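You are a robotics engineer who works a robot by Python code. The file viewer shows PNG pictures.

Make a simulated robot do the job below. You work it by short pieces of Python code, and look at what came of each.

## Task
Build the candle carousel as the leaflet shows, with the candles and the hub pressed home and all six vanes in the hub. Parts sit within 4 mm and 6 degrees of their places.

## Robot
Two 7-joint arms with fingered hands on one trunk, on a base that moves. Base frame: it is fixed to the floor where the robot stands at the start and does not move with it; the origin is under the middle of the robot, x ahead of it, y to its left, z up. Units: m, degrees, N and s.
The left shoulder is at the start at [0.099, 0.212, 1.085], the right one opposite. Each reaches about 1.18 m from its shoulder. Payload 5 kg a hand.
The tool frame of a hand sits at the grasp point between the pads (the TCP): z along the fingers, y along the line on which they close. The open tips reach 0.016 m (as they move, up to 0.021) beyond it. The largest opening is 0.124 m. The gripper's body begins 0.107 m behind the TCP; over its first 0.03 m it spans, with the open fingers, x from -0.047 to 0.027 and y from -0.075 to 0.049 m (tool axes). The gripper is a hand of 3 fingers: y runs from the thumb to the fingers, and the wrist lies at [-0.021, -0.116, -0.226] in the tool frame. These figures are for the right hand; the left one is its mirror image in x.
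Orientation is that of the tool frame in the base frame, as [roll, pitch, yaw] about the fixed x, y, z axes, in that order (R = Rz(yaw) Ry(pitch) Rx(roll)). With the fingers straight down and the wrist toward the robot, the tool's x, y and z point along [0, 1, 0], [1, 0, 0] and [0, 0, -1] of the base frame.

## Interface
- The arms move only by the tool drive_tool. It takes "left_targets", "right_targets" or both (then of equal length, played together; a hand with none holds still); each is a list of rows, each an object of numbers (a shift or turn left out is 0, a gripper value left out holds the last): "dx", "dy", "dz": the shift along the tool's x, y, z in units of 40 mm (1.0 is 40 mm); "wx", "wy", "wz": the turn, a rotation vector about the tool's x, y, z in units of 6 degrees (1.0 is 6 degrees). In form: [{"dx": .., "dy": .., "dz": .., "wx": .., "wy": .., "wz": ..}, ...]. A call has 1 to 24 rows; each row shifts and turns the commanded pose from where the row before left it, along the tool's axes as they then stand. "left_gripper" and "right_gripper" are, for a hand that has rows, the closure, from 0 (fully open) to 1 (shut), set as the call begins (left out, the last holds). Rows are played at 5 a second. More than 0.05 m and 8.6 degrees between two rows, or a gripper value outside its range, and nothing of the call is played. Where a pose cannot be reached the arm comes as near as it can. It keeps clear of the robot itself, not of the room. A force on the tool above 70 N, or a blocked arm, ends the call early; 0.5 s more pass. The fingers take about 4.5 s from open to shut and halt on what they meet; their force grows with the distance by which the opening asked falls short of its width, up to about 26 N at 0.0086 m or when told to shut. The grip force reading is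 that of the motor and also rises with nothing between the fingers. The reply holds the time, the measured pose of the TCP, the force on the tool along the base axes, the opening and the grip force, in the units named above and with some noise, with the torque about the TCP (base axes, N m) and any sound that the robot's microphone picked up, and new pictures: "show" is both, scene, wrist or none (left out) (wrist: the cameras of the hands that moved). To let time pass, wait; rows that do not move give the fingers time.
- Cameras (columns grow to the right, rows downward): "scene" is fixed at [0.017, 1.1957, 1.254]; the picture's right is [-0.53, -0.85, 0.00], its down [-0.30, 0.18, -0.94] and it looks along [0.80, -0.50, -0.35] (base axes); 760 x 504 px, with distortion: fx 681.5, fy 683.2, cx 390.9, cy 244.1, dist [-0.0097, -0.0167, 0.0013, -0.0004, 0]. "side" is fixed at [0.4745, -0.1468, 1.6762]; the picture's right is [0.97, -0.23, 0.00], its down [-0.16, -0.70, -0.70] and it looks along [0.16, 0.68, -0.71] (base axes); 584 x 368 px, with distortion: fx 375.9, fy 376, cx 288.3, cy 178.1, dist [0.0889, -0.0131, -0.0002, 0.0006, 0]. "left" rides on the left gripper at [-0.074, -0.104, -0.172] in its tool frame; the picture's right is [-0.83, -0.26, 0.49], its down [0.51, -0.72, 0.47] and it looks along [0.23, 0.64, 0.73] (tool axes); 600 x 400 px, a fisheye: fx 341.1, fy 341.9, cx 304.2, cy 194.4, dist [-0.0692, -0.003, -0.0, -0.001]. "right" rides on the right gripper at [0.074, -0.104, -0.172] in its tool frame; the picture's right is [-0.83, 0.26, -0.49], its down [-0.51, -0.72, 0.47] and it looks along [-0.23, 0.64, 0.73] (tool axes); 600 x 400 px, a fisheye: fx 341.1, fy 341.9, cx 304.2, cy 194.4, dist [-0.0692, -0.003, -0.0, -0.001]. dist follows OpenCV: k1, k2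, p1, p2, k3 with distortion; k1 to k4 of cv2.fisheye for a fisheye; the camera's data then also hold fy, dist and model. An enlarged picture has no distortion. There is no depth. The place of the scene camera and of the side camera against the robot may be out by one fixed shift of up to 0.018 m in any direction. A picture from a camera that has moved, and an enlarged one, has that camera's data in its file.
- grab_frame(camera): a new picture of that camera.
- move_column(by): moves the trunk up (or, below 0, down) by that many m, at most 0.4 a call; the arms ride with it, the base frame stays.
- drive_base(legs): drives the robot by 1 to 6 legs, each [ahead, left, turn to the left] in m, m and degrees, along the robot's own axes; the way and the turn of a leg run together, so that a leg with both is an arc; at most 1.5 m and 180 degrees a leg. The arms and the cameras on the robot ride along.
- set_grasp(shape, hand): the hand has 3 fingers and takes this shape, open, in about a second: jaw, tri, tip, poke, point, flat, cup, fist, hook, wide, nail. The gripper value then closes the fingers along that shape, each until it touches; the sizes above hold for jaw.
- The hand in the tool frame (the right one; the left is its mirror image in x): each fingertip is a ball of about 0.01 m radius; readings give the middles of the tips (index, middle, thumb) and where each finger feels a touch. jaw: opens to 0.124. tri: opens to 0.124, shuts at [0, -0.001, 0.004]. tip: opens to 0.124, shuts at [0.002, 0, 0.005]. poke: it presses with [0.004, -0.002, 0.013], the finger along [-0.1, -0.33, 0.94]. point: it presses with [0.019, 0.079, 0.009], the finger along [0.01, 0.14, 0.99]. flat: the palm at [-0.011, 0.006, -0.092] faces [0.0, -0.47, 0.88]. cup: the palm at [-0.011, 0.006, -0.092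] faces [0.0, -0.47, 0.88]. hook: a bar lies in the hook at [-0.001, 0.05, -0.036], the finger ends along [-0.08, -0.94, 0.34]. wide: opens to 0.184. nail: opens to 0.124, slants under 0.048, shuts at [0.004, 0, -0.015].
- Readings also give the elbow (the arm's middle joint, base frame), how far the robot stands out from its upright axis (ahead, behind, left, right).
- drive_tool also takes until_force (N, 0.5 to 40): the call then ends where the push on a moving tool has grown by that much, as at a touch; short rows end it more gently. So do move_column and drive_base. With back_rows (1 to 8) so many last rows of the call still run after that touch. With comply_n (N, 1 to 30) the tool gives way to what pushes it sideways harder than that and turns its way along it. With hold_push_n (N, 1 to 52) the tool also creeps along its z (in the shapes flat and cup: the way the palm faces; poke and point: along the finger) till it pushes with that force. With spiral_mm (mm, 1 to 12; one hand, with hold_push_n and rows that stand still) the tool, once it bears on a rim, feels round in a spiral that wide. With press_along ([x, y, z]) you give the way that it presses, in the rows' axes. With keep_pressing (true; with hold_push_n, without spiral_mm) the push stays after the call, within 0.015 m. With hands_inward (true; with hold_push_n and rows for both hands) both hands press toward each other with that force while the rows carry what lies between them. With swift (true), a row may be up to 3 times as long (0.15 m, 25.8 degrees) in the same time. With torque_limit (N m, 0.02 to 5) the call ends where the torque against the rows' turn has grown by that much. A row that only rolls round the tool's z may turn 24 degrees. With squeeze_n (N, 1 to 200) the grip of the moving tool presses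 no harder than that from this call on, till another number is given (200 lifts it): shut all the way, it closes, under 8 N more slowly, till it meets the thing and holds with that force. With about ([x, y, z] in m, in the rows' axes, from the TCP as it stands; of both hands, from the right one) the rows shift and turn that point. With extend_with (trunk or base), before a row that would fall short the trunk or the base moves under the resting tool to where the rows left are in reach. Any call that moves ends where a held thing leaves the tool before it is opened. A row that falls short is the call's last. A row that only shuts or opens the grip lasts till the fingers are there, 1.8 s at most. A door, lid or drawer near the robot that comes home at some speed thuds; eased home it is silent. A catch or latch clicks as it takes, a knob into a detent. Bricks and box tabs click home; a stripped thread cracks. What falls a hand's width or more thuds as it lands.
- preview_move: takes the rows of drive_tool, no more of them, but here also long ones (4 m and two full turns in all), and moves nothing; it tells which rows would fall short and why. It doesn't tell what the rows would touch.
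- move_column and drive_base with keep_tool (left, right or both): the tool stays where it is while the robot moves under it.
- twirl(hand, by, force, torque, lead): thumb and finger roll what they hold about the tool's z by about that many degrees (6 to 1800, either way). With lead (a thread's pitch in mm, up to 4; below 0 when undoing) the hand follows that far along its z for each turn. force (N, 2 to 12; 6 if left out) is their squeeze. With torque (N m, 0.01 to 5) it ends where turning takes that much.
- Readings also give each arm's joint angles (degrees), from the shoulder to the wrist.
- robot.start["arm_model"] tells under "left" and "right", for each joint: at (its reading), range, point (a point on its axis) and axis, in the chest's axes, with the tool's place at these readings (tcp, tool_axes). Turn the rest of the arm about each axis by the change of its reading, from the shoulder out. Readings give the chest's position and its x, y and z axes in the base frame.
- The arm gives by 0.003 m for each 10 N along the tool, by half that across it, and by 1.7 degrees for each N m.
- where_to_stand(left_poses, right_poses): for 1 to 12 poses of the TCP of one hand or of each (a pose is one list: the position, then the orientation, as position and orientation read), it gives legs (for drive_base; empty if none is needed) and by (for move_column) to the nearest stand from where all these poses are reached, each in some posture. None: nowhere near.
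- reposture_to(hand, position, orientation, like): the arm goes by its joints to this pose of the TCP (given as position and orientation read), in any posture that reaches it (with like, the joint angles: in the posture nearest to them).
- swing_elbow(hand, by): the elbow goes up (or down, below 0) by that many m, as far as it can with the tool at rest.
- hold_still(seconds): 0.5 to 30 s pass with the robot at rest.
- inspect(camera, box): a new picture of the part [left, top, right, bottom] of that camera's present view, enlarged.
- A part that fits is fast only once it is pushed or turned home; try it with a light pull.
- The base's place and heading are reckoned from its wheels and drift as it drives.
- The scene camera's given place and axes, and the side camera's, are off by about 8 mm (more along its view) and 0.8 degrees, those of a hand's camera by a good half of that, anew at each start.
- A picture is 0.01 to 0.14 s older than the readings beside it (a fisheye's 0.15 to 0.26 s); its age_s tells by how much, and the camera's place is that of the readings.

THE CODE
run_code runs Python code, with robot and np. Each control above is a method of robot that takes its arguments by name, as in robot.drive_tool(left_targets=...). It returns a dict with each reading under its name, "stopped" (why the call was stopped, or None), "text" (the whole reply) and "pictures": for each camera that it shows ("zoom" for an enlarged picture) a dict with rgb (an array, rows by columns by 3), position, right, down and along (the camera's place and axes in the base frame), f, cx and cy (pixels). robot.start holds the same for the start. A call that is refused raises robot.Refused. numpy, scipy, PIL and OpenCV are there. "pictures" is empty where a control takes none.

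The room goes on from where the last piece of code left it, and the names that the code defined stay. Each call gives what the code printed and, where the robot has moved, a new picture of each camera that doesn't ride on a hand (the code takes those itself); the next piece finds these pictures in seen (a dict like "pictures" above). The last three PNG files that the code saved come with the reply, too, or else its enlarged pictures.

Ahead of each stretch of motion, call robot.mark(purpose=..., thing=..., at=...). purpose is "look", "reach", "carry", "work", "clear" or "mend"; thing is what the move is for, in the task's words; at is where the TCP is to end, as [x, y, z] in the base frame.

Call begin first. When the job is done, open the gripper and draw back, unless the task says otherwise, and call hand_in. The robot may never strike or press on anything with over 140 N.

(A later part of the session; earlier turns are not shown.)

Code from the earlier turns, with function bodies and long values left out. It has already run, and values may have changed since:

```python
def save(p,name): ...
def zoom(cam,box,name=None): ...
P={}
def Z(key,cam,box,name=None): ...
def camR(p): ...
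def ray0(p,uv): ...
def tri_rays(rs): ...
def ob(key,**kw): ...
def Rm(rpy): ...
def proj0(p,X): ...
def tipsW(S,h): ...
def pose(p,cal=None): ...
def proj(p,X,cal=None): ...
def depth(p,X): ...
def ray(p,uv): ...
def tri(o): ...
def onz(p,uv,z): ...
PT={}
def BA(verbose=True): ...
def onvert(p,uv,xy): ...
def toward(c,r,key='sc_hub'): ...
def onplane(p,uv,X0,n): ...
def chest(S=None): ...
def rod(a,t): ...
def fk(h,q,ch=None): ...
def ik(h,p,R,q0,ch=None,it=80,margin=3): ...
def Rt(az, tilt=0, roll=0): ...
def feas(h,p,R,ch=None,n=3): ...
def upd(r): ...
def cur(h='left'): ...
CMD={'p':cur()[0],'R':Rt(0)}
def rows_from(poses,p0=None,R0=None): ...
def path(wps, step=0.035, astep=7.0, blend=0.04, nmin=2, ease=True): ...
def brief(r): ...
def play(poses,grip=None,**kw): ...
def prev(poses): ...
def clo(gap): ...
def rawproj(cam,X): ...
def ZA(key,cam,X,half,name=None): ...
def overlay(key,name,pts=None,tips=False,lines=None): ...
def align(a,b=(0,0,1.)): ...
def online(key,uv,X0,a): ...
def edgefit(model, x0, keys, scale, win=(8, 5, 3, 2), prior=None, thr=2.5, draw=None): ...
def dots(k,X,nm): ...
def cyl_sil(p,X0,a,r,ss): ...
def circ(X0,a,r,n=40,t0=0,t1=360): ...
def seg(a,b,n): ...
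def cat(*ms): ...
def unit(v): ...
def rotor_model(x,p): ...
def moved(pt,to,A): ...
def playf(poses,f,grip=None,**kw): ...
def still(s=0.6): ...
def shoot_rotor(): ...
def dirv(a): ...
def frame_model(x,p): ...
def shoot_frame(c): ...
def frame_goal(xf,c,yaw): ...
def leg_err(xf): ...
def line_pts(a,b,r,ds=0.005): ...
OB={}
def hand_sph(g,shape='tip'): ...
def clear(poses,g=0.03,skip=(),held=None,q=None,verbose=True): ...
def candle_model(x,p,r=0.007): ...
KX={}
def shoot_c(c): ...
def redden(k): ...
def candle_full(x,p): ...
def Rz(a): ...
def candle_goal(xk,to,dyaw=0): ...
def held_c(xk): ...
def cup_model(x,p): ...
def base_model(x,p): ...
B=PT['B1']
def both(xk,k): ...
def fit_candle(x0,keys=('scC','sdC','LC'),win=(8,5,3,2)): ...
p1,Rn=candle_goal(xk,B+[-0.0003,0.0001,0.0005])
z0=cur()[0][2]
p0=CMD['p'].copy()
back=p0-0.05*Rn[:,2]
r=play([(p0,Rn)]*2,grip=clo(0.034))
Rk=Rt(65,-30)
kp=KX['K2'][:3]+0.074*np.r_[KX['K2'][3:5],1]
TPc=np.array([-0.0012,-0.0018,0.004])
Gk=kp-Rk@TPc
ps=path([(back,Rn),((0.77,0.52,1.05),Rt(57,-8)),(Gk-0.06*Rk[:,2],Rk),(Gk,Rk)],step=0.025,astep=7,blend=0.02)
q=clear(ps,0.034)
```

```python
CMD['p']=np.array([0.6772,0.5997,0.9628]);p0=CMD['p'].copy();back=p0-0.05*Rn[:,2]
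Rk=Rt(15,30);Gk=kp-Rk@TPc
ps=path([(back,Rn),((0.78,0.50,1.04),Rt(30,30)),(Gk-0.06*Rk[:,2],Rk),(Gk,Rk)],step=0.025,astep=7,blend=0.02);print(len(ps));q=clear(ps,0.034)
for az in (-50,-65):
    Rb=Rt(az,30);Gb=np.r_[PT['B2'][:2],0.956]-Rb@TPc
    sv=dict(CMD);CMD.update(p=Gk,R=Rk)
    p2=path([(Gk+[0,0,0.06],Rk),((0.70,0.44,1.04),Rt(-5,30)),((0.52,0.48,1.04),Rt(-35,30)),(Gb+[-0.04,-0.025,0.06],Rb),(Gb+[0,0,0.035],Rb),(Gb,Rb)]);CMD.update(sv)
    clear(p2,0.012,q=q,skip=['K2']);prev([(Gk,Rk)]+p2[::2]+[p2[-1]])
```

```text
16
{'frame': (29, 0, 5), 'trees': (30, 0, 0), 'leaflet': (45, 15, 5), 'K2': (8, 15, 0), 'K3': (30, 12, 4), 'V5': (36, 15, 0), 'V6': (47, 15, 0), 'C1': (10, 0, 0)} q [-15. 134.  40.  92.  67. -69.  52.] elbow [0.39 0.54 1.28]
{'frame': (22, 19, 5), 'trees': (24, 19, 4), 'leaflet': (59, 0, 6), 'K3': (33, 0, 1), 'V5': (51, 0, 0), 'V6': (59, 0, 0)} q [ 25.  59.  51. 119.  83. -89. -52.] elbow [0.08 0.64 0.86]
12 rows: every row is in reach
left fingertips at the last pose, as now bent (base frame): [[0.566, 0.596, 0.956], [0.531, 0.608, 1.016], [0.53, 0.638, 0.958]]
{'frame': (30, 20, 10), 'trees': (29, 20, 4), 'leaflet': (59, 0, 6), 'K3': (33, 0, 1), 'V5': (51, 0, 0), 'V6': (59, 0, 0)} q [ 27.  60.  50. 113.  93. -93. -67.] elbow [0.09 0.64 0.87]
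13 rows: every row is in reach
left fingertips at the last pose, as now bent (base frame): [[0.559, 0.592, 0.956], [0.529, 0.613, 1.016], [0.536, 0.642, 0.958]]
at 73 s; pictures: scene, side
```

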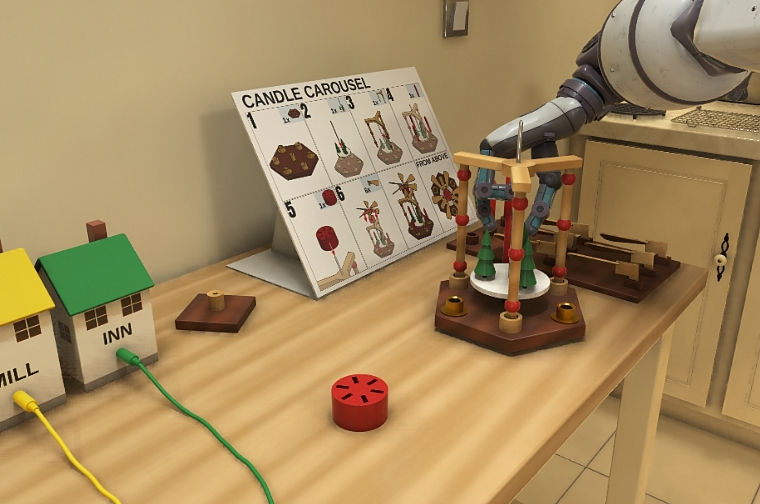

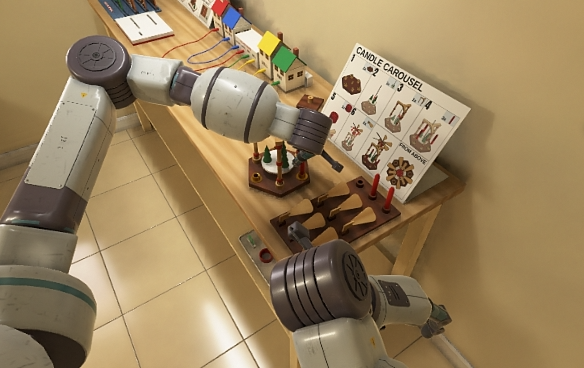

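```python
Gk=kp-Rk@TPc+[0,0,0.0005]
robot.mark(purpose='reach',thing='candle',at=list(Gk))
ps=path([(back,Rn),((0.78,0.50,1.04),Rt(30,30)),(Gk-0.06*Rk[:,2],Rk),(Gk,Rk)],step=0.022,astep=7,blend=0.02)
r=play(ps)
p,R=cur();print('pinch-candle in tool',(R.T@(p+R@TPc-kp)*1000).round(1))
ZA('L9','left',kp,80);overlay('L9','a.png',{'k':kp,'K2':PT['K2']},True)
if np.linalg.norm((p+R@TPc-kp)[:2])<0.0028 and not r['stopped']:
    r=play([(Gk,Rk)]*4,grip=1.0);print(r['left_fingertips'])
ZA('L10','left',kp-[0,0,.03],80,'b.png');
```

```text
t 76.6 stop None | p [0.8598 0.4819 0.9483] err mm [-0.7  0.6 -0.3] deg [-0.09  0.33  0.2 ] | F [0.8, 0.1, 0.0] M [0.02, 0.0, 0.01] gap 0.0358 grip 0.1
    {"left joints allow a turn about the tool's z of": [120.0, -80.0]}
pinch-candle in tool [ 0.7 -0.6  0.1]
L9 k [296.9 276.4]; L9 K2 [192.  274.5]; L9 tip [252.  162.8]; L9 tip [ 12.  204.5]; L9 tip [327.1 416.3]; 
t 79.0 stop None | p [0.8611 0.4834 0.9489] err mm [0.6 2.1 0.3] deg [-0.   0.   0.2] | F [2.9, 0.8, 0.5] M [0.04, -0.13, -0.01] gap 0.0096 grip 26.1
    {'left_mean force': [0.45, 0.27, 0.16], 'left_touch': [[-0.0049, 0.0055, 0.0052], None, [-0.0019, -0.0081, 0.0015]], 'right_mean force': [0.05, -0.07, -0.01], "left joints allow a turn about the tool's z of": [120.0, -80.0]}
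[[-0.0051, 0.0111, 0.0048], [0.0137, -0.0039, -0.0673], [0.0003, -0.0159, 0.0034]]
at 79 s; pictures: scene, side, a.png, b.png
```

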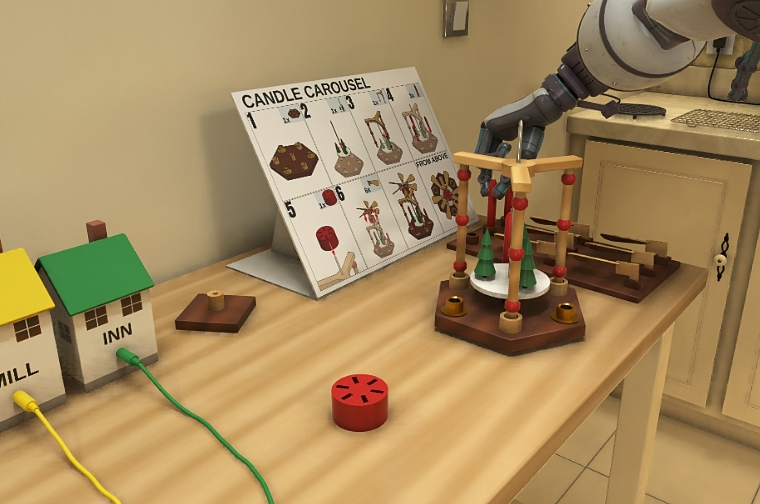

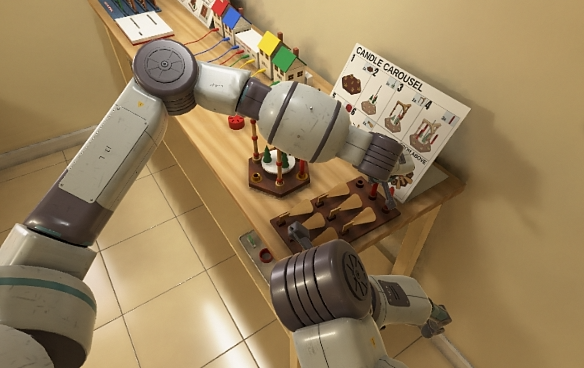

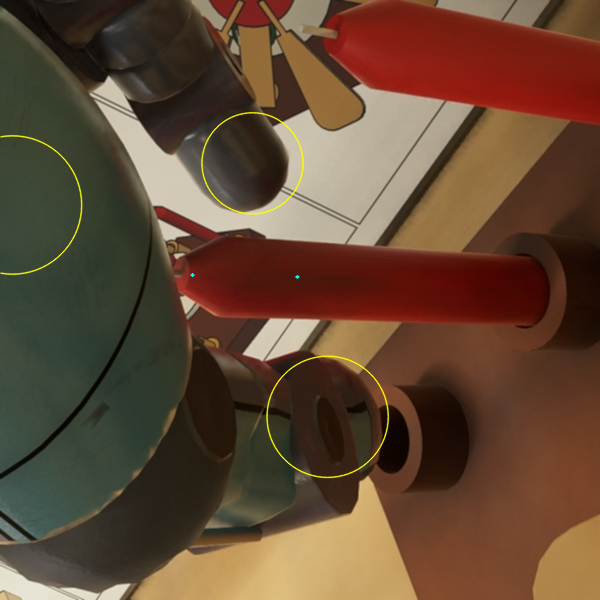

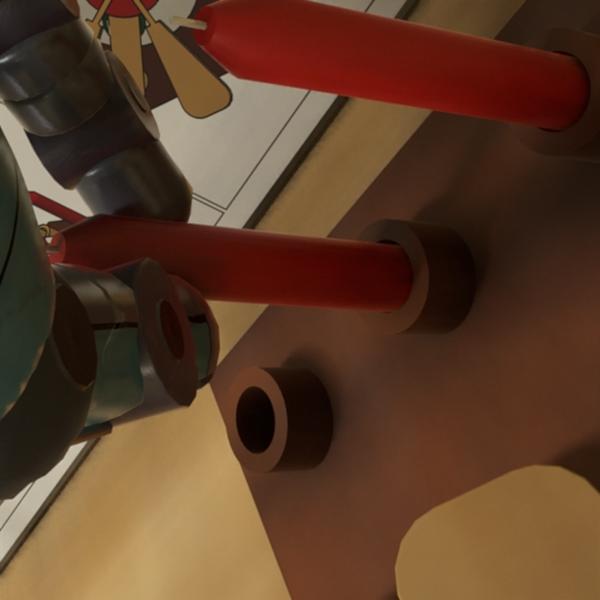

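```python
B=PT['B2'];OB.pop('K2')
p,R=cur();footT=np.array([-0.0372,-0.0043,0.0675]);axT=unit([0.46,0.045,-0.887]);a=CMD['R']@axT
xk=np.r_[CMD['p']+CMD['R']@footT,a[:2]/a[2]]
robot.mark(purpose='carry',thing='candle',at=[B[0],B[1],0.962])
sv=dict(CMD);lift=[(Gk+[0,0,z],Rk) for z in(0.003,0.010,0.022)]
wp=[candle_goal(xk,xk[:3]+[-0.003,0,0.085],-3),candle_goal(xk,[0.70,0.44,0.965],-20),candle_goal(xk,[0.53,0.485,0.96],-52),candle_goal(xk,B+[-0.03,-0.025,0.04],-78),candle_goal(xk,B+[0,0,0.024],-78),candle_goal(xk,B+[0,0,0.008],-78)]
CMD['p']=lift[-1][0];ps=lift+path(wp,step=0.038);CMD.update(sv);print(len(ps))
clear(ps,0.012,held=held_c(xk))
r=play((ps+[ps[-1]]*2)[:24]) if len(ps)<=24 else None
print(r['left_fingertips'],r['left_joint angles'])
xk=np.r_[B+[0,0,0.008],0,0];shoot_c(xk[:3]+[0,0,0.03]);xk=fit_candle(xk,win=(14,10,6,3,2))
```

```text
21
{'frame': (27, 19, 10), 'trees': (27, 20, 20), 'leaflet': (55, 0, 6), 'K3': (32, 0, 1), 'V1': (57, 12, 19), 'V2': (57, 9, 19), 'V4': (49, 0, 19), 'V5': (36, 1, 19), 'V6': (47, 3, 19)} q [ 26.  63.  51. 111.  97. -92. -62.] elbow [0.09 0.65 0.89]
t 83.7 stop None | p [0.5479 0.6196 0.9839] err mm [-0.4  2.3 -0.4] deg [-0.32  0.03 -0.03] | F [0.9, -0.3, -0.7] M [-0.01, 0.0, -0.02] gap 0.0088 grip 26.1
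    {'left_mean force': [0.15, -0.1, -0.5], 'left_touch': [[-0.0045, 0.0055, 0.0036], None, [-0.0022, -0.0084, 0.0016]], 'right_mean force': [-0.26, 0.37, -0.15], "left joints allow a turn about the tool's z of": [130.0, -140.0]}
[[-0.0036, 0.01, 0.0048], [0.0125, -0.0025, -0.0712], [-0.0012, -0.0158, 0.003]] [24.2, 64.2, 51.5, 110.2, 97.9, -90.3, -62.9]
fit: n [68, 66, 29] med|r| [0.22, 0.28, 2.05]
[0.5425 0.6181 0.9061 0.0326 0.0178] foot-cup mm [-3.7  0.9  6.9] tool [-0.0404 -0.0049  0.0666] [ 0.4898  0.0486 -0.8705]
at 84 s; pictures: scene, side, a.png, b.png, c.png
```

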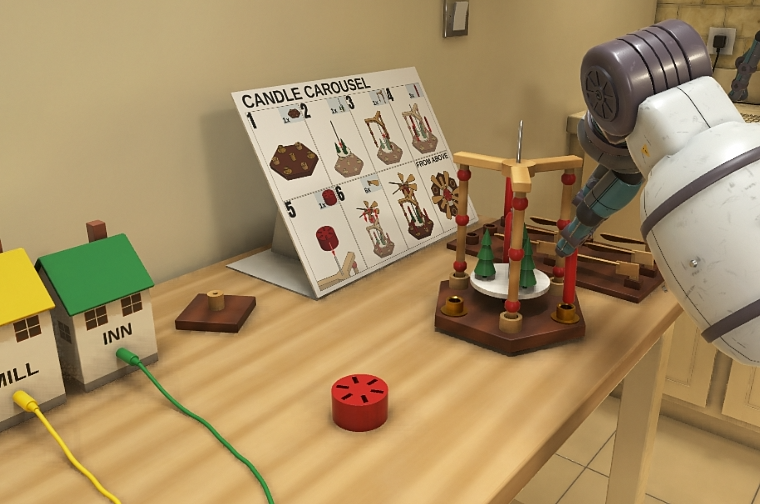

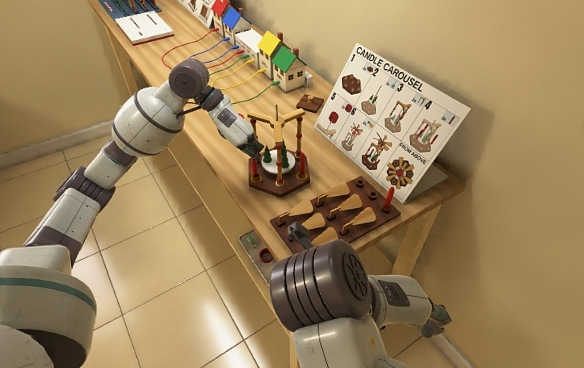

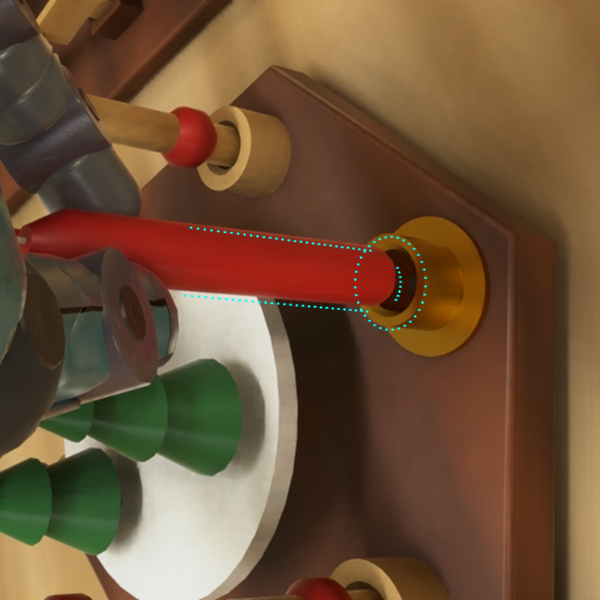

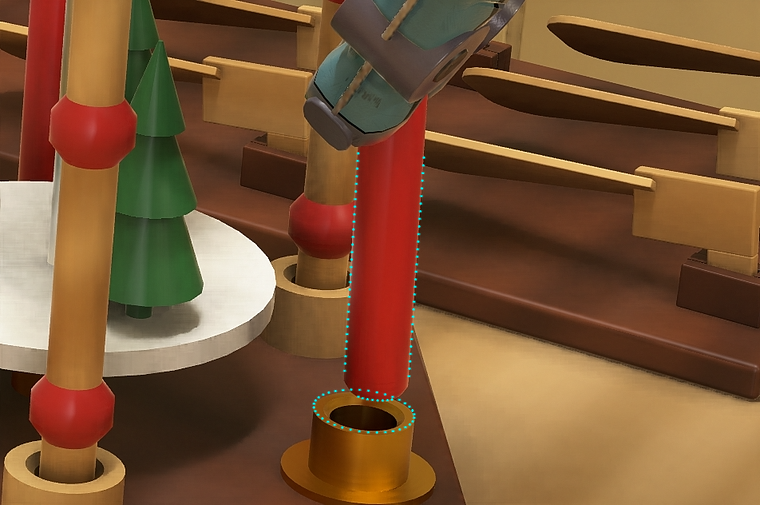

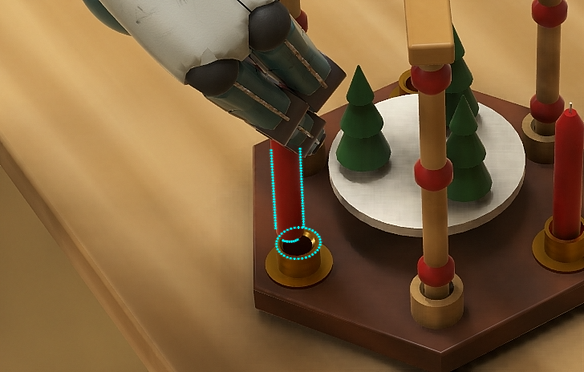

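```python
def seat_candle(xk):
    global Rn
    p1,Rn=candle_goal(xk,B+[-0.0002,0.0001,0.001])
    r=playf([((CMD['p']+p1)/2+[0,0,0.0015],Rn),(p1,Rn)],3)
    shoot_c(B+[0,0,0.03]);x=fit_candle(np.r_[B+[0,0,0.0015],0,0],keys=('scC','sdC'))
    if np.linalg.norm((x[:3]-B)[:2])>0.0019 or r['stopped']: return x,False
    return x,press_candle()
def press_candle():
    p0=CMD['p'].copy();z0=cur()[0][2]
    robot.mark(purpose='work',thing='candle',at=list(p0-[0,0,0.017]))
    r=playf([(p0-[0,0,0.003*k],Rn) for k in range(1,11)],14);print('travel',z0-cur()[0][2])
    return 'snap' in str(r.get('heard'))
xk,ok=seat_candle(xk);print(ok)
if ok:
    p0=CMD['p'].copy();z0=cur()[0][2]
    r=playf([(p0+[0,0,0.0008*k],Rn) for k in range(1,6)],3.5);print('pull travel',cur()[0][2]-z0)
    shoot_c(B+[0,0,0.03]);save(P['LC'],'a.png');save(P['scC'],'b.png');save(P['sdC'],'c.png')
```

```text
t 84.5 stop None | p [0.5504 0.6158 0.9793] err mm [1.2 0.7 0.8] deg [-0.26  0.1  -0.09] | F [0.9, 0.2, -1.1] M [-0.02, 0.01, 0.02] gap 0.0088 grip 25.6
    {'left_touch': [[-0.0041, 0.0048, 0.0041], None, [-0.0021, -0.008, 0.0019]], "left joints allow a turn about the tool's z of": [140.0, -140.0]}
fit: n [68, 66] med|r| [0.24, 0.21]
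[ 0.5468  0.6164  0.902  -0.0052  0.0088] foot-cup mm [ 0.6 -0.8  2.9] tool [-0.0403 -0.0058  0.0658] [ 0.489   0.037  -0.8715]
t 87.1 stop stopped in row 10 (left hand): the force on the tool changed by as much as was asked; the commanded pose now lies on the row's line, as far along as the tool got | p [0.5486 0.6156 0.9604] err mm [-0.6  0.5 11.9] deg [-0.22 -0.33  0.01] | F [-0.1, 0.9, 4.2] M [-0.03, 0.0, 0.03] gap 0.0085 grip 25.4
    {'left_touch': [[-0.0021, 0.0049, 0.0041], None, [-0.0006, -0.0084, 0.002]], "left joints allow a turn about the tool's z of": [140.0, -140.0], 'heard': 'snap', 'stopped in row 10 (left hand)': "the force on the tool changed by as much as was asked; the commanded pose now lies on the row's line, as far along as the tool got"}
travel 0.018899999999999917
True
t 88.7 stop None | p [0.549  0.6161 0.9615] err mm [-0.2  1.  -2.1] deg [-0.29 -0.03 -0.14] | F [0.4, -0.3, -2.7] M [-0.01, -0.03, 0.0] gap 0.0091 grip 25.1
    {'left_touch': [[-0.0043, 0.0048, 0.0038], None, [-0.0025, -0.0084, 0.0032]], "left joints allow a turn about the tool's z of": [140.0, -140.0]}
pull travel 0.0010999999999999899
at 89 s; pictures: scene, side, a.png, b.png, c.png
```

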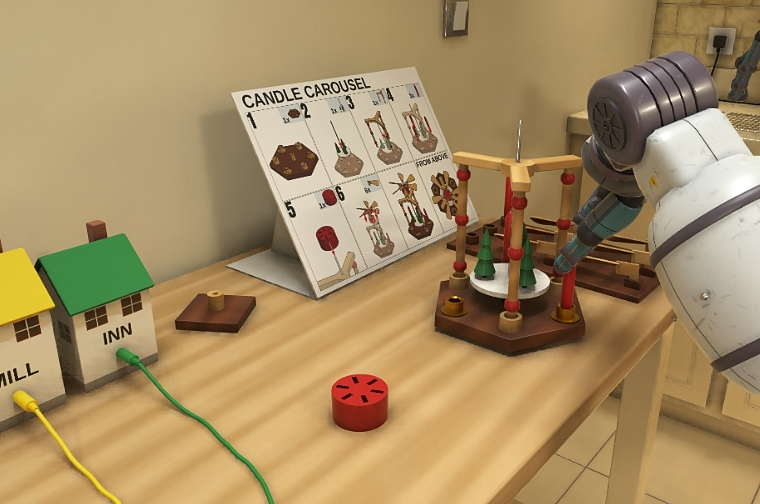

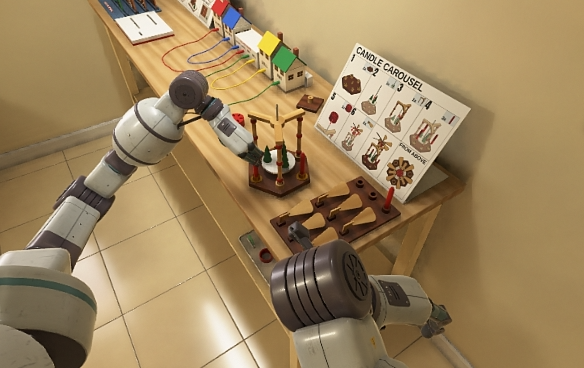

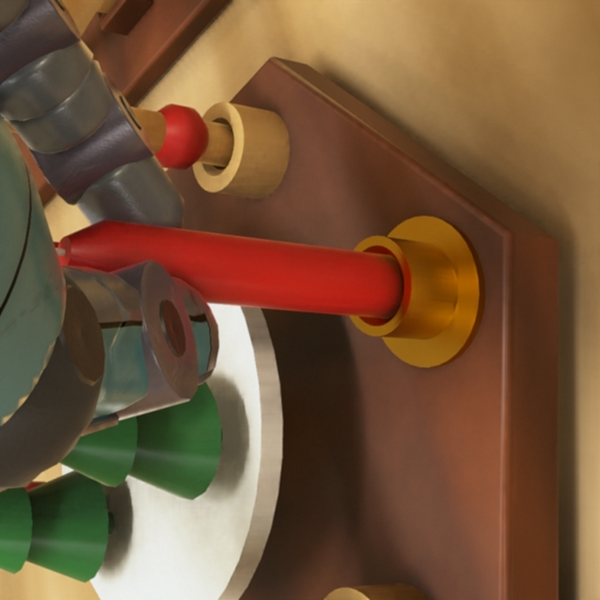

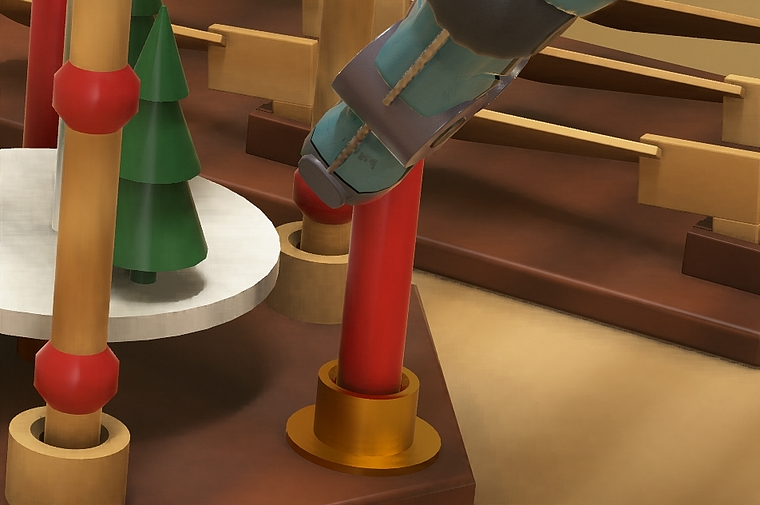

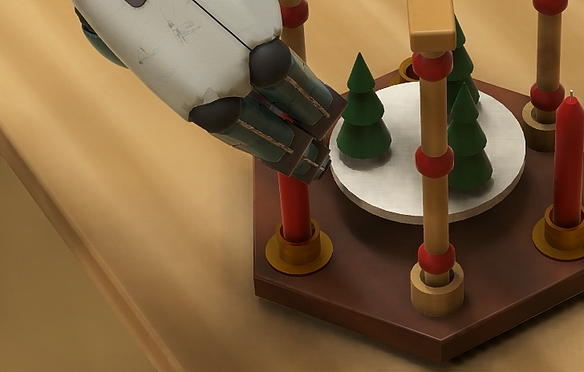

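```python
OB['C2']=line_pts(np.r_[B[:2],0.89],np.r_[B[:2],0.976],0.007)
p0=CMD['p']-[0,0,0.001];back=p0-0.05*Rn[:,2]
robot.mark(purpose='clear',thing='candle',at=list(back))
r=play([(p0,Rn)]*3,grip=clo(0.034))
kp=KX['K3'][:3]+0.074*np.r_[KX['K3'][3:5],1]
for az in (55,70):
    Rk=Rt(az,-30);Gk=kp-Rk@TPc
    ps=path([(back,Rn),((0.50,0.53,1.06),Rt(-45,24)),((0.64,0.43,1.10),Rt(15,0)),((0.80,0.43,1.06),Rt(az-8,-26)),(Gk-0.05*Rk[:,2],Rk),(Gk,Rk)],step=0.035,astep=8,blend=0.03);print(len(ps));q=clear(ps,0.034)
    Rb=Rt(-5,-30);Gb=np.r_[PT['B3'][:2],0.956]-Rb@TPc
    sv=dict(CMD);CMD.update(p=Gk,R=Rk)
    p2=path([(Gk+[0,0,0.08],Rk),((0.81,0.56,1.15),Rt(50,-30)),((0.74,0.76,1.15),Rt(15,-30)),(Gb+[0.015,0.045,0.08],Rb),(Gb+[0,0,0.04],Rb),(Gb,Rb)]);CMD.update(sv)
    clear(p2,0.012,q=q,skip=['K3']);prev(ps[::3]+[(Gk,Rk)]+p2[::3]+[p2[-1]])
```

```text
t 89.8 stop None | p [0.5487 0.6156 0.9615] err mm [-0.5  0.5 -1.1] deg [-0.24 -0.12 -0.04] | F [0.6, -0.1, 0.4] M [0.01, 0.0, -0.03] gap 0.0306 grip 0.1
    {'left_mean force': [-0.28, -0.06, -0.16], 'right_mean force': [-0.1, 0.03, -0.36], "left joints allow a turn about the tool's z of": [140.0, -140.0]}
24
{'frame': (25, 0, 5), 'trees': (36, 0, 4), 'leaflet': (56, 23, 5), 'K3': (8, 23, 0), 'V6': (46, 23, 0), 'C2': (7, 0, 0)} q [-13. 121.  42. 102.  61. -54. 118.] elbow [0.32 0.61 1.23]
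{'frame': (33, 22, 5), 'trees': (29, 22, 0), 'V6': (55, 0, 0)} q [ -6.  89.  52.  72. 126. -74. -17.] elbow [0.13 0.69 1.08]
18 rows: every row is in reach
left fingertips at the last pose, as now bent (base frame): [[0.658, 0.72, 0.954], [0.633, 0.77, 1.006], [0.605, 0.727, 0.955]]
25
{'frame': (25, 0, 5), 'trees': (36, 0, 4), 'K3': (8, 24, 0), 'V6': (49, 24, 0), 'C2': (7, 0, 0)} q [-14. 125.  42. 102.  60. -65. 134.] elbow [0.35 0.59 1.25]
{'frame': (33, 22, 5), 'trees': (29, 22, 0), 'V6': (57, 0, 0)} q [ -7.  89.  52.  72. 126. -74. -17.] elbow [0.13 0.69 1.08]
19 rows: every row is in reach
left fingertips at the last pose, as now bent (base frame): [[0.658, 0.72, 0.954], [0.633, 0.77, 1.006], [0.605, 0.727, 0.954]]
at 90 s; pictures: scene, side
```

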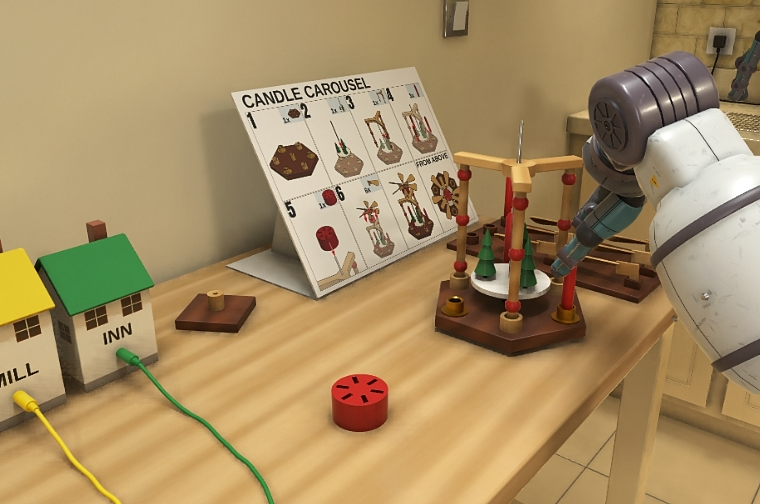

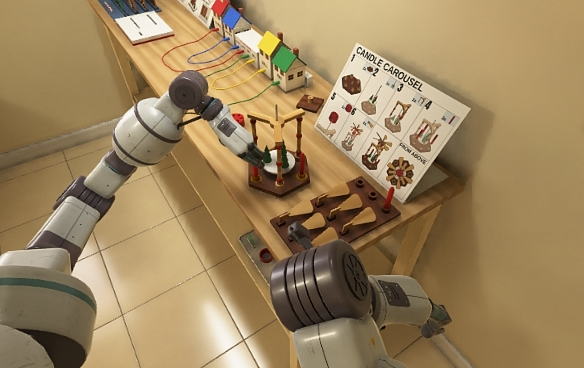

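```python
Rk=Rt(60,-30);Gk=kp-Rk@TPc+[0,0,0.0005]
robot.mark(purpose='reach',thing='candle',at=list(Gk))
ps=path([(back,Rn),((0.50,0.53,1.06),Rt(-45,24)),((0.64,0.43,1.10),Rt(15,0)),((0.80,0.43,1.06),Rt(52,-26)),(Gk-0.045*Rk[:,2],Rk)],step=0.035,astep=8,blend=0.02);print(len(ps))
r=play(ps);print(r['left_elbow'],r['left_joint angles'])
clear([(Gk,Rk)],0.034)
ZA('scB','scene',PT['C']+[0,0,.03],110);ZA('sdB','side',PT['C']+[0,0,.03],55)
def base_model(x,p):
    A=Rz(x[2]);ms=[];zz=np.array([0,0,1.]);f=lambda k:PT['C']+A@(PT[k]-PT['C'])+[x[0],x[1],0]
    for k in (['B2','B3'] if p['cam']=='scene' else ['B1','B2']): ms+=[circ(f(k),zz,0.011,30)]
    for k in ['W1','W2','W3']: ms+=[circ(f(k),zz,0.013,30)]
    return cat(*ms)
xb0=edgefit(base_model,[0,0,0],['sc_base','sd_base'],[.001,.001,1],win=(3,2));xb=edgefit(base_model,[0,-0.002,0],['scB','sdB'],[.001,.001,1],win=(8,5,3,2),draw=['a.png','b.png']);print('base shift',xb0,xb)
```

```text
23
t 95.0 stop None | p [0.8547 0.4417 0.9852] err mm [-0.5 -1.4 -1.1] deg [-0.02  0.13 -0.15] | F [1.0, -0.2, 0.8] M [0.03, -0.02, 0.0] gap 0.0354 grip 0.0
    {"left joints allow a turn about the tool's z of": [60.0, -120.0]}
[0.3014, 0.619, 1.2425] [-9.0, 119.5, 42.3, 104.2, 62.7, -60.3, 120.0]
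{'frame': (59, 0, 22), 'leaflet': (59, 0, 5), 'K3': (8, 0, 0), 'V6': (47, 0, 0)} q [-13. 122.  42. 102.  60. -58. 124.] elbow [0.33 0.6  1.24]
fit: n [141, 149] med|r| [0.66, 0.3]
fit: n [123, 113] med|r| [0.49, 0.48]
base shift [-0.0002 -0.0001  0.0241] [-0.001   0.0003  0.2829]
at 95 s; pictures: scene, side, a.png, b.png
```

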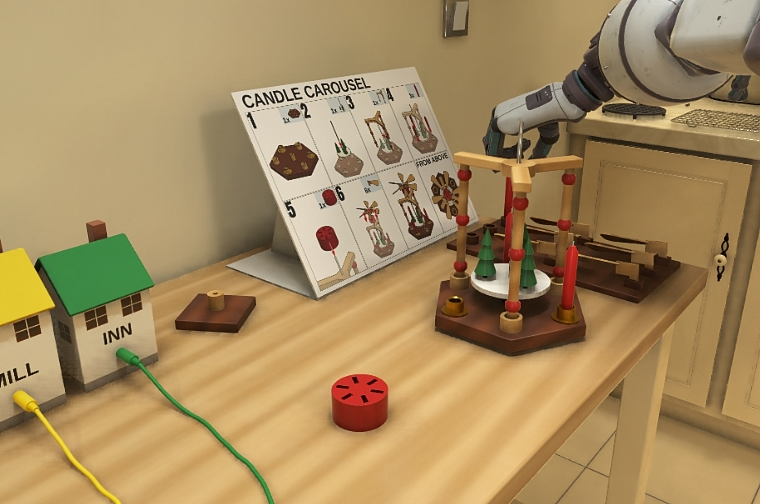

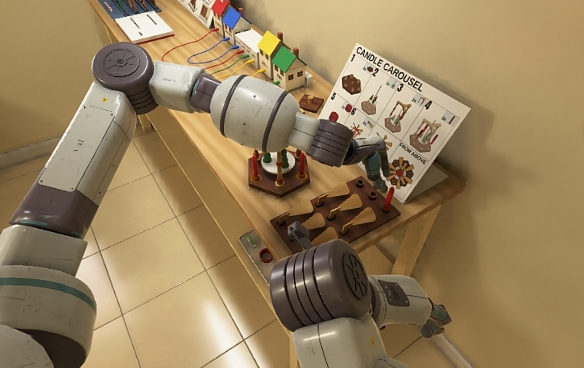

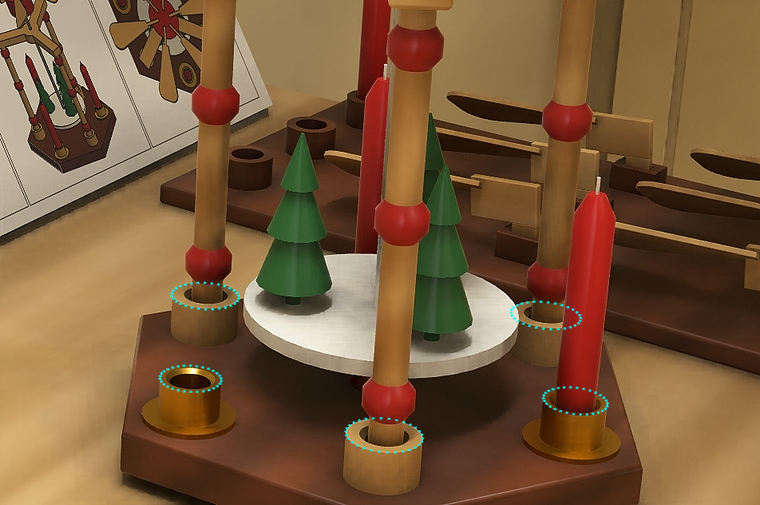

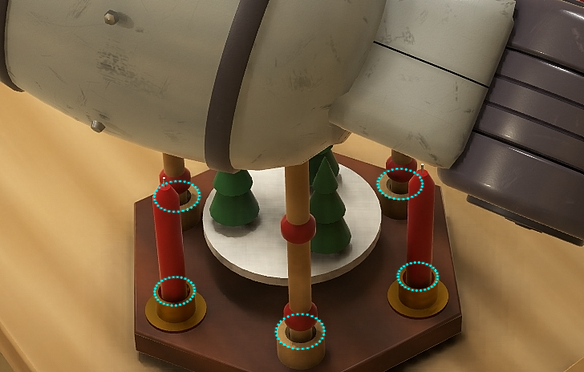

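```python
r=play(path([(Gk,Rk)],step=0.016),grip=clo(0.03))
p,R=cur();print('pinch-candle in tool',(R.T@(p+R@TPc-kp)*1000).round(1))
assert np.linalg.norm((p+R@TPc-kp)[:2])<0.0028 and not r['stopped']
r=play([(Gk,Rk)]*4,grip=1.0);print(r['left_fingertips'])
assert r['left_finger_gap']>0.004
B=PT['C']+Rz(0.25)@(PT['B3']-PT['C'])+[-0.0006,0.0004,0];OB.pop('K3')
a=unit(CMD['R']@unit([-0.5,0.02,-0.866]));xk=np.r_[CMD['p']+CMD['R']@np.array([-0.0025,-0.002,0.004])-a*0.0745,a[:2]/a[2]]
robot.mark(purpose='carry',thing='candle',at=[B[0],B[1],0.962])
sv=dict(CMD);lift=[(Gk+[0,0,z],Rk) for z in(0.003,0.010,0.022)]
wp=[candle_goal(xk,xk[:3]+[-0.003,0.005,0.10],0),candle_goal(xk,[0.81,0.56,1.085],-10),candle_goal(xk,[0.74,0.76,1.085],-45),candle_goal(xk,B+[0.015,0.045,0.06],-65),candle_goal(xk,B+[0,0,0.026],-65),candle_goal(xk,B+[0,0,0.010],-65)]
CMD['p']=lift[-1][0];ps=lift+path(wp,step=0.042);CMD.update(sv);print(len(ps))
clear(ps,0.012,held=held_c(xk))
assert len(ps)<=24
r=play((ps+[ps[-1]]*2)[:24])
print(r['left_fingertips'],r['left_joint angles'])
xk=np.r_[B+[0,0,0.010],0,0];shoot_c(xk[:3]+[0,0,0.03]);xk=fit_candle(xk,win=(14,10,6,3,2))
```

```text
t 96.2 stop None | p [0.8751 0.4323 0.9449] err mm [ 0.4  0.5 -2.5] deg [ 0.1   0.17 -0.3 ] | F [0.0, 0.7, -0.2] M [-0.01, 0.03, -0.01] gap 0.0268 grip 0.1
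    {"left joints allow a turn about the tool's z of": [360.0, -110.0]}
pinch-candle in tool [0.9 0.6 1.7]
t 98.1 stop None | p [0.8748 0.4325 0.9451] err mm [ 0.1  0.7 -2.3] deg [-0.02  0.13 -0.15] | F [0.3, -0.2, -0.3] M [-0.02, 0.01, 0.0] gap 0.0072 grip 25.8
    {'left_mean force': [-0.14, -0.31, -0.13], 'left_touch': [[-0.0027, 0.0043, 0.0047], None, [0.0, -0.0069, 0.0028]], 'right_mean force': [0.16, -0.04, 0.05], "left joints allow a turn about the tool's z of": [360.0, -110.0]}
[[-0.0028, 0.0104, 0.0046], [0.013, -0.0051, -0.0683], [0.0005, -0.0159, 0.0028]]
22
{'frame': (35, 21, 5), 'trees': (25, 21, 20), 'V5': (52, 0, 19), 'V6': (39, 1, 19)} q [ -4.  89.  53.  72. 125. -75. -16.] elbow [0.13 0.69 1.08]
t 103.3 stop None | p [0.6316 0.7297 0.9848] err mm [-0.7  2.6 -1.1] deg [-0.13 -0.23  0.1 ] | F [0.0, 0.1, 0.0] M [0.02, 0.01, 0.03] gap 0.0067 grip 26.1
    {'left_mean force': [0.31, -0.07, -0.6], 'left_touch': [[-0.0023, 0.0055, 0.0051], None, [-0.0015, -0.0081, 0.0027]], 'right_mean force': [0.43, 0.09, -0.2], "left joints allow a turn about the tool's z of": [60.0, -160.0]}
[[-0.0028, 0.0104, 0.0046], [0.0122, -0.0035, -0.0712], [-0.0007, -0.0163, 0.0027]] [-4.3, 88.6, 53.1, 71.8, 125.0, -75.4, -15.8]
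fit: n [68, 37, 32] med|r| [0.38, 0.21, 0.76]
[ 0.6321  0.7248  0.9097 -0.0272  0.0049] foot-cup mm [ 2.1  1.7 10.5] tool [ 0.0335 -0.0009  0.0674] [-0.4994 -0.0033 -0.8664]
at 103 s; pictures: scene, side, a.png, b.png, c.png
```

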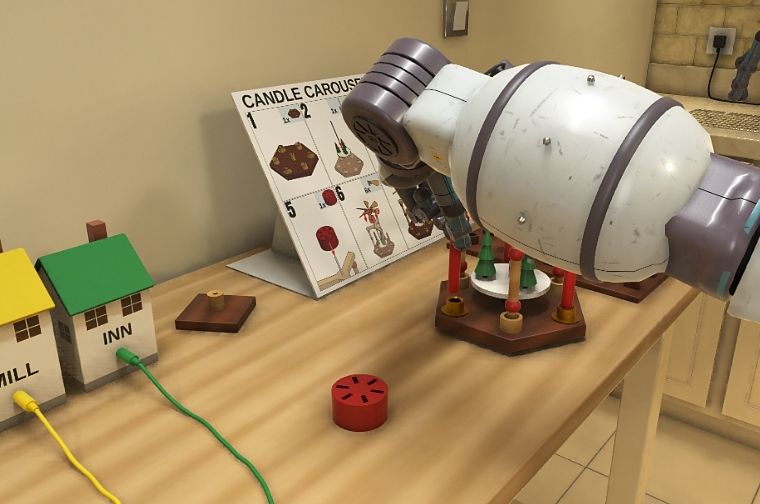

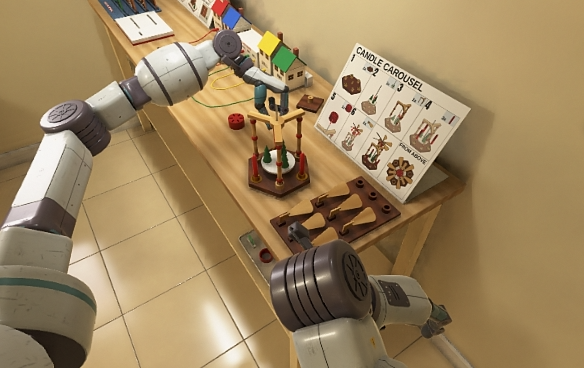

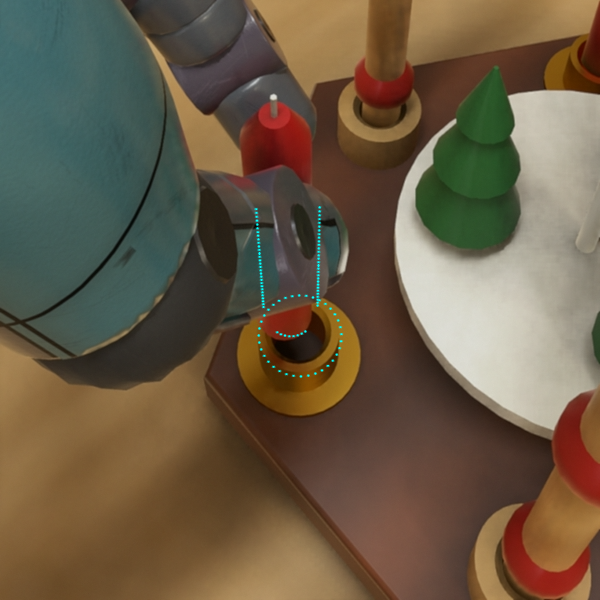

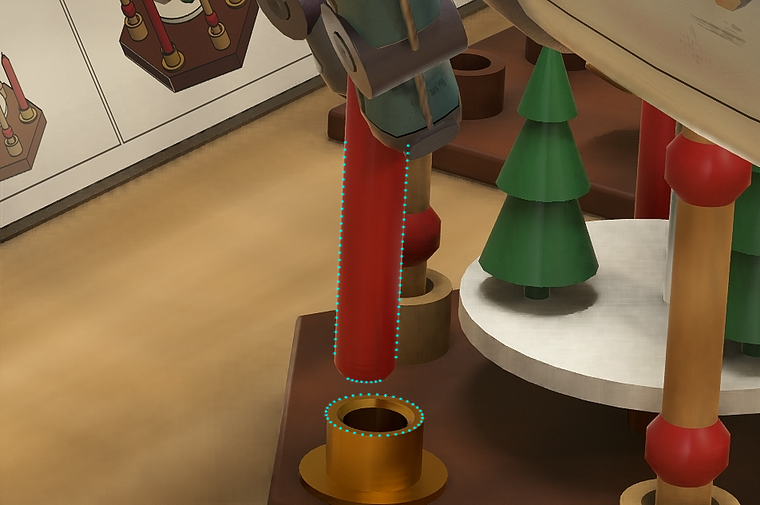

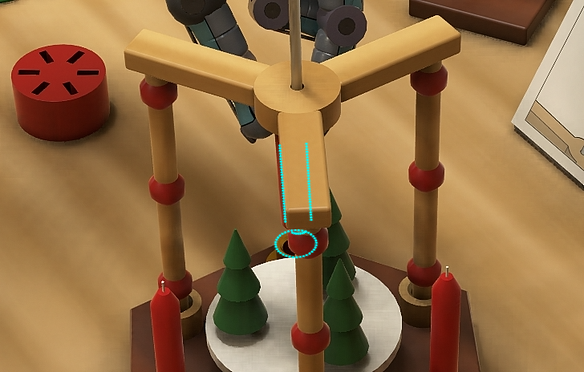

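```python
dl=proj(P['LC'],B)-np.array([296.5,334]);print(dl)
b,e=tri({'scC':(365.5,369),'LC':np.array([288,314])+dl});print((b-B)*1000,e)
print('side left edge at foot',proj(P['sdC'],b+[-0.007,0,0.008]))
# top: hand-camera ray of the wick base against the plane of the candle's axis in the scene view
o,d1=ray('scC',(365.5,369));_,d2=ray('scC',(376.5,143));top=onplane('LC',np.array([273.5,114])+dl,o,np.cross(d1,d2));a=unit(top-b);print(top,np.linalg.norm(top-b),a)
xk=np.r_[b,a[:2]/a[2]]
assert np.linalg.norm((b-B)[:2])<0.005 and a[2]>0.997
p1,Rn=candle_goal(xk,B+[0,0,0.001])
r=playf([((CMD['p']+p1)/2+[0,0,0.001],Rn),(p1,Rn),(p1,Rn),(p1,Rn)],3)
shoot_c(B+[0,0,0.03]);save(P['LC'],'a.png');save(P['scC'],'b.png')
```

```text
[3.0272 0.2504]
[ 1.2395  1.8264 11.2584] [np.float64(6.506914672378564e-05), np.float64(6.506914672378035e-05)]
side left edge at foot [283.269  215.4419]
[0.6259 0.7281 1.009 ] 0.09873408886929226 [-0.0538  0.0321  0.998 ]
t 104.4 stop None | p [0.635  0.7258 0.9743] err mm [-0.1  3.  -1.2] deg [-0.08  0.11  0.1 ] | F [0.1, -0.4, -0.1] M [-0.01, 0.01, 0.03] gap 0.0067 grip 25.6
    {'left_mean force': [0.1, -0.27, 0.09], 'left_touch': [[-0.0038, 0.0053, 0.0048], None, [-0.0018, -0.0088, 0.0037]], 'right_mean force': [-0.07, -0.39, -0.1], "left joints allow a turn about the tool's z of": [70.0, -160.0]}
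at 104 s; pictures: scene, side, a.png, b.png
```

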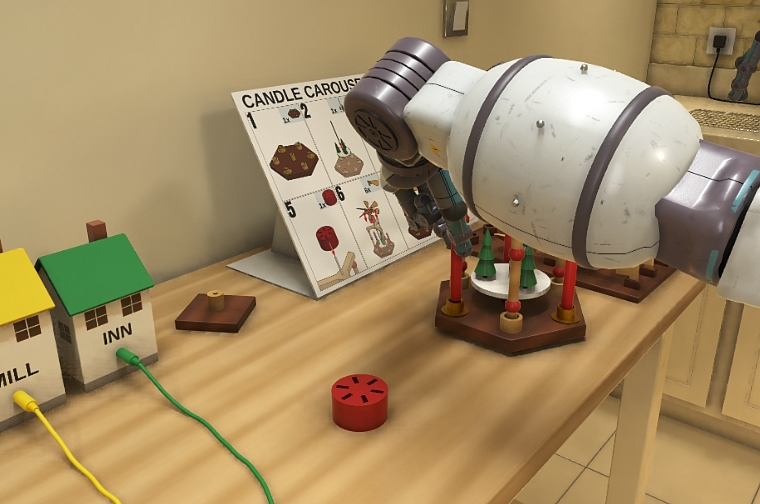

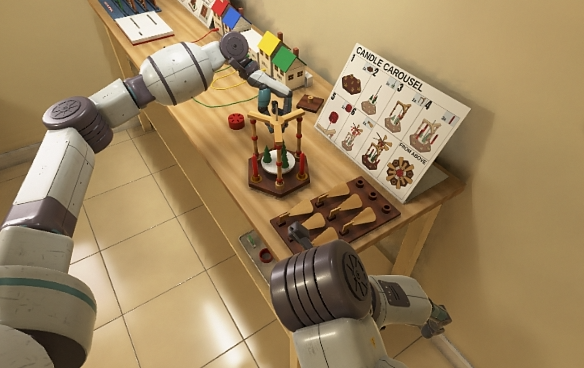

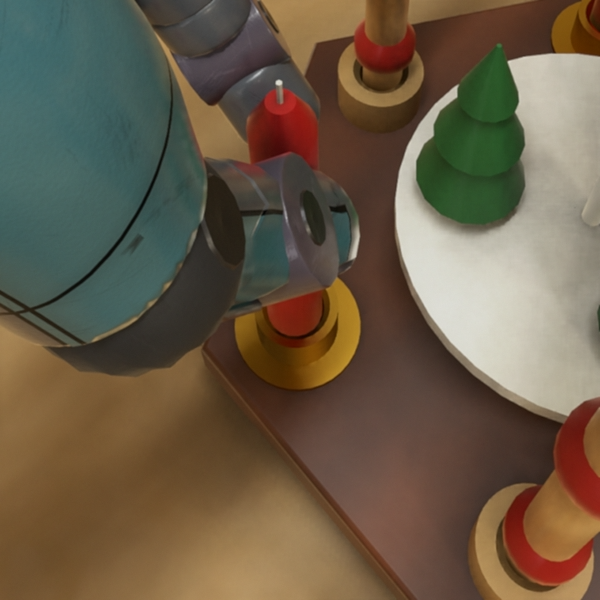

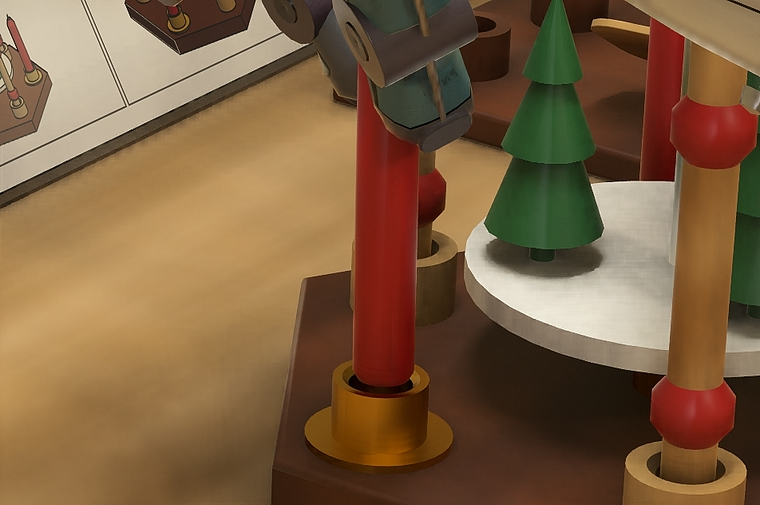

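```python
p0=CMD['p'].copy();z0=cur()[0][2]
robot.mark(purpose='work',thing='candle',at=list(p0-[0,0,0.017]))
r=playf([(p0+[-0.0005*min(max(k-1,0),3),0,-0.003*k],Rn) for k in range(1,11)],14);print('travel',z0-cur()[0][2])
if 'snap' in str(r.get('heard')):
    p0=CMD['p'].copy();z0=cur()[0][2]
    r=playf([(p0+[0,0,0.0008*k],Rn) for k in range(1,6)],3.5);print('pull travel',cur()[0][2]-z0)
shoot_c(B+[0,0,0.03]);save(P['LC'],'a.png');save(P['scC'],'b.png')
```

```text
t 107.0 stop stopped in row 10 (left hand): the force on the tool changed by as much as was asked; the commanded pose now lies on the row's line, as far along as the tool got | p [0.6343 0.7239 0.9569] err mm [ 0.7  1.1 11.4] deg [-0.11 -0.41  0.18] | F [-0.3, 2.7, 3.8] M [0.0, -0.05, 0.01] gap 0.0062 grip 25.6
    {'left_touch': [[-0.003, 0.005, 0.0047], None, [-0.0008, -0.0084, 0.0033]], "left joints allow a turn about the tool's z of": [70.0, -170.0], 'heard': 'snap', 'stopped in row 10 (left hand)': "the force on the tool changed by as much as was asked; the commanded pose now lies on the row's line, as far along as the tool got"}
travel 0.017400000000000082
t 108.3 stop None | p [0.6339 0.7244 0.9567] err mm [ 0.3  1.6 -5.4] deg [-0.11 -0.41  0.18] | F [0.4, 1.9, -1.4] M [-0.02, -0.05, 0.01] gap 0.0061 grip 25.8
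    {'left_touch': [[-0.0036, 0.005, 0.0045], None, [-0.0002, -0.0082, 0.0036]], "left joints allow a turn about the tool's z of": [70.0, -170.0]}
pull travel -0.00019999999999997797
at 108 s; pictures: scene, side, a.png, b.png
```

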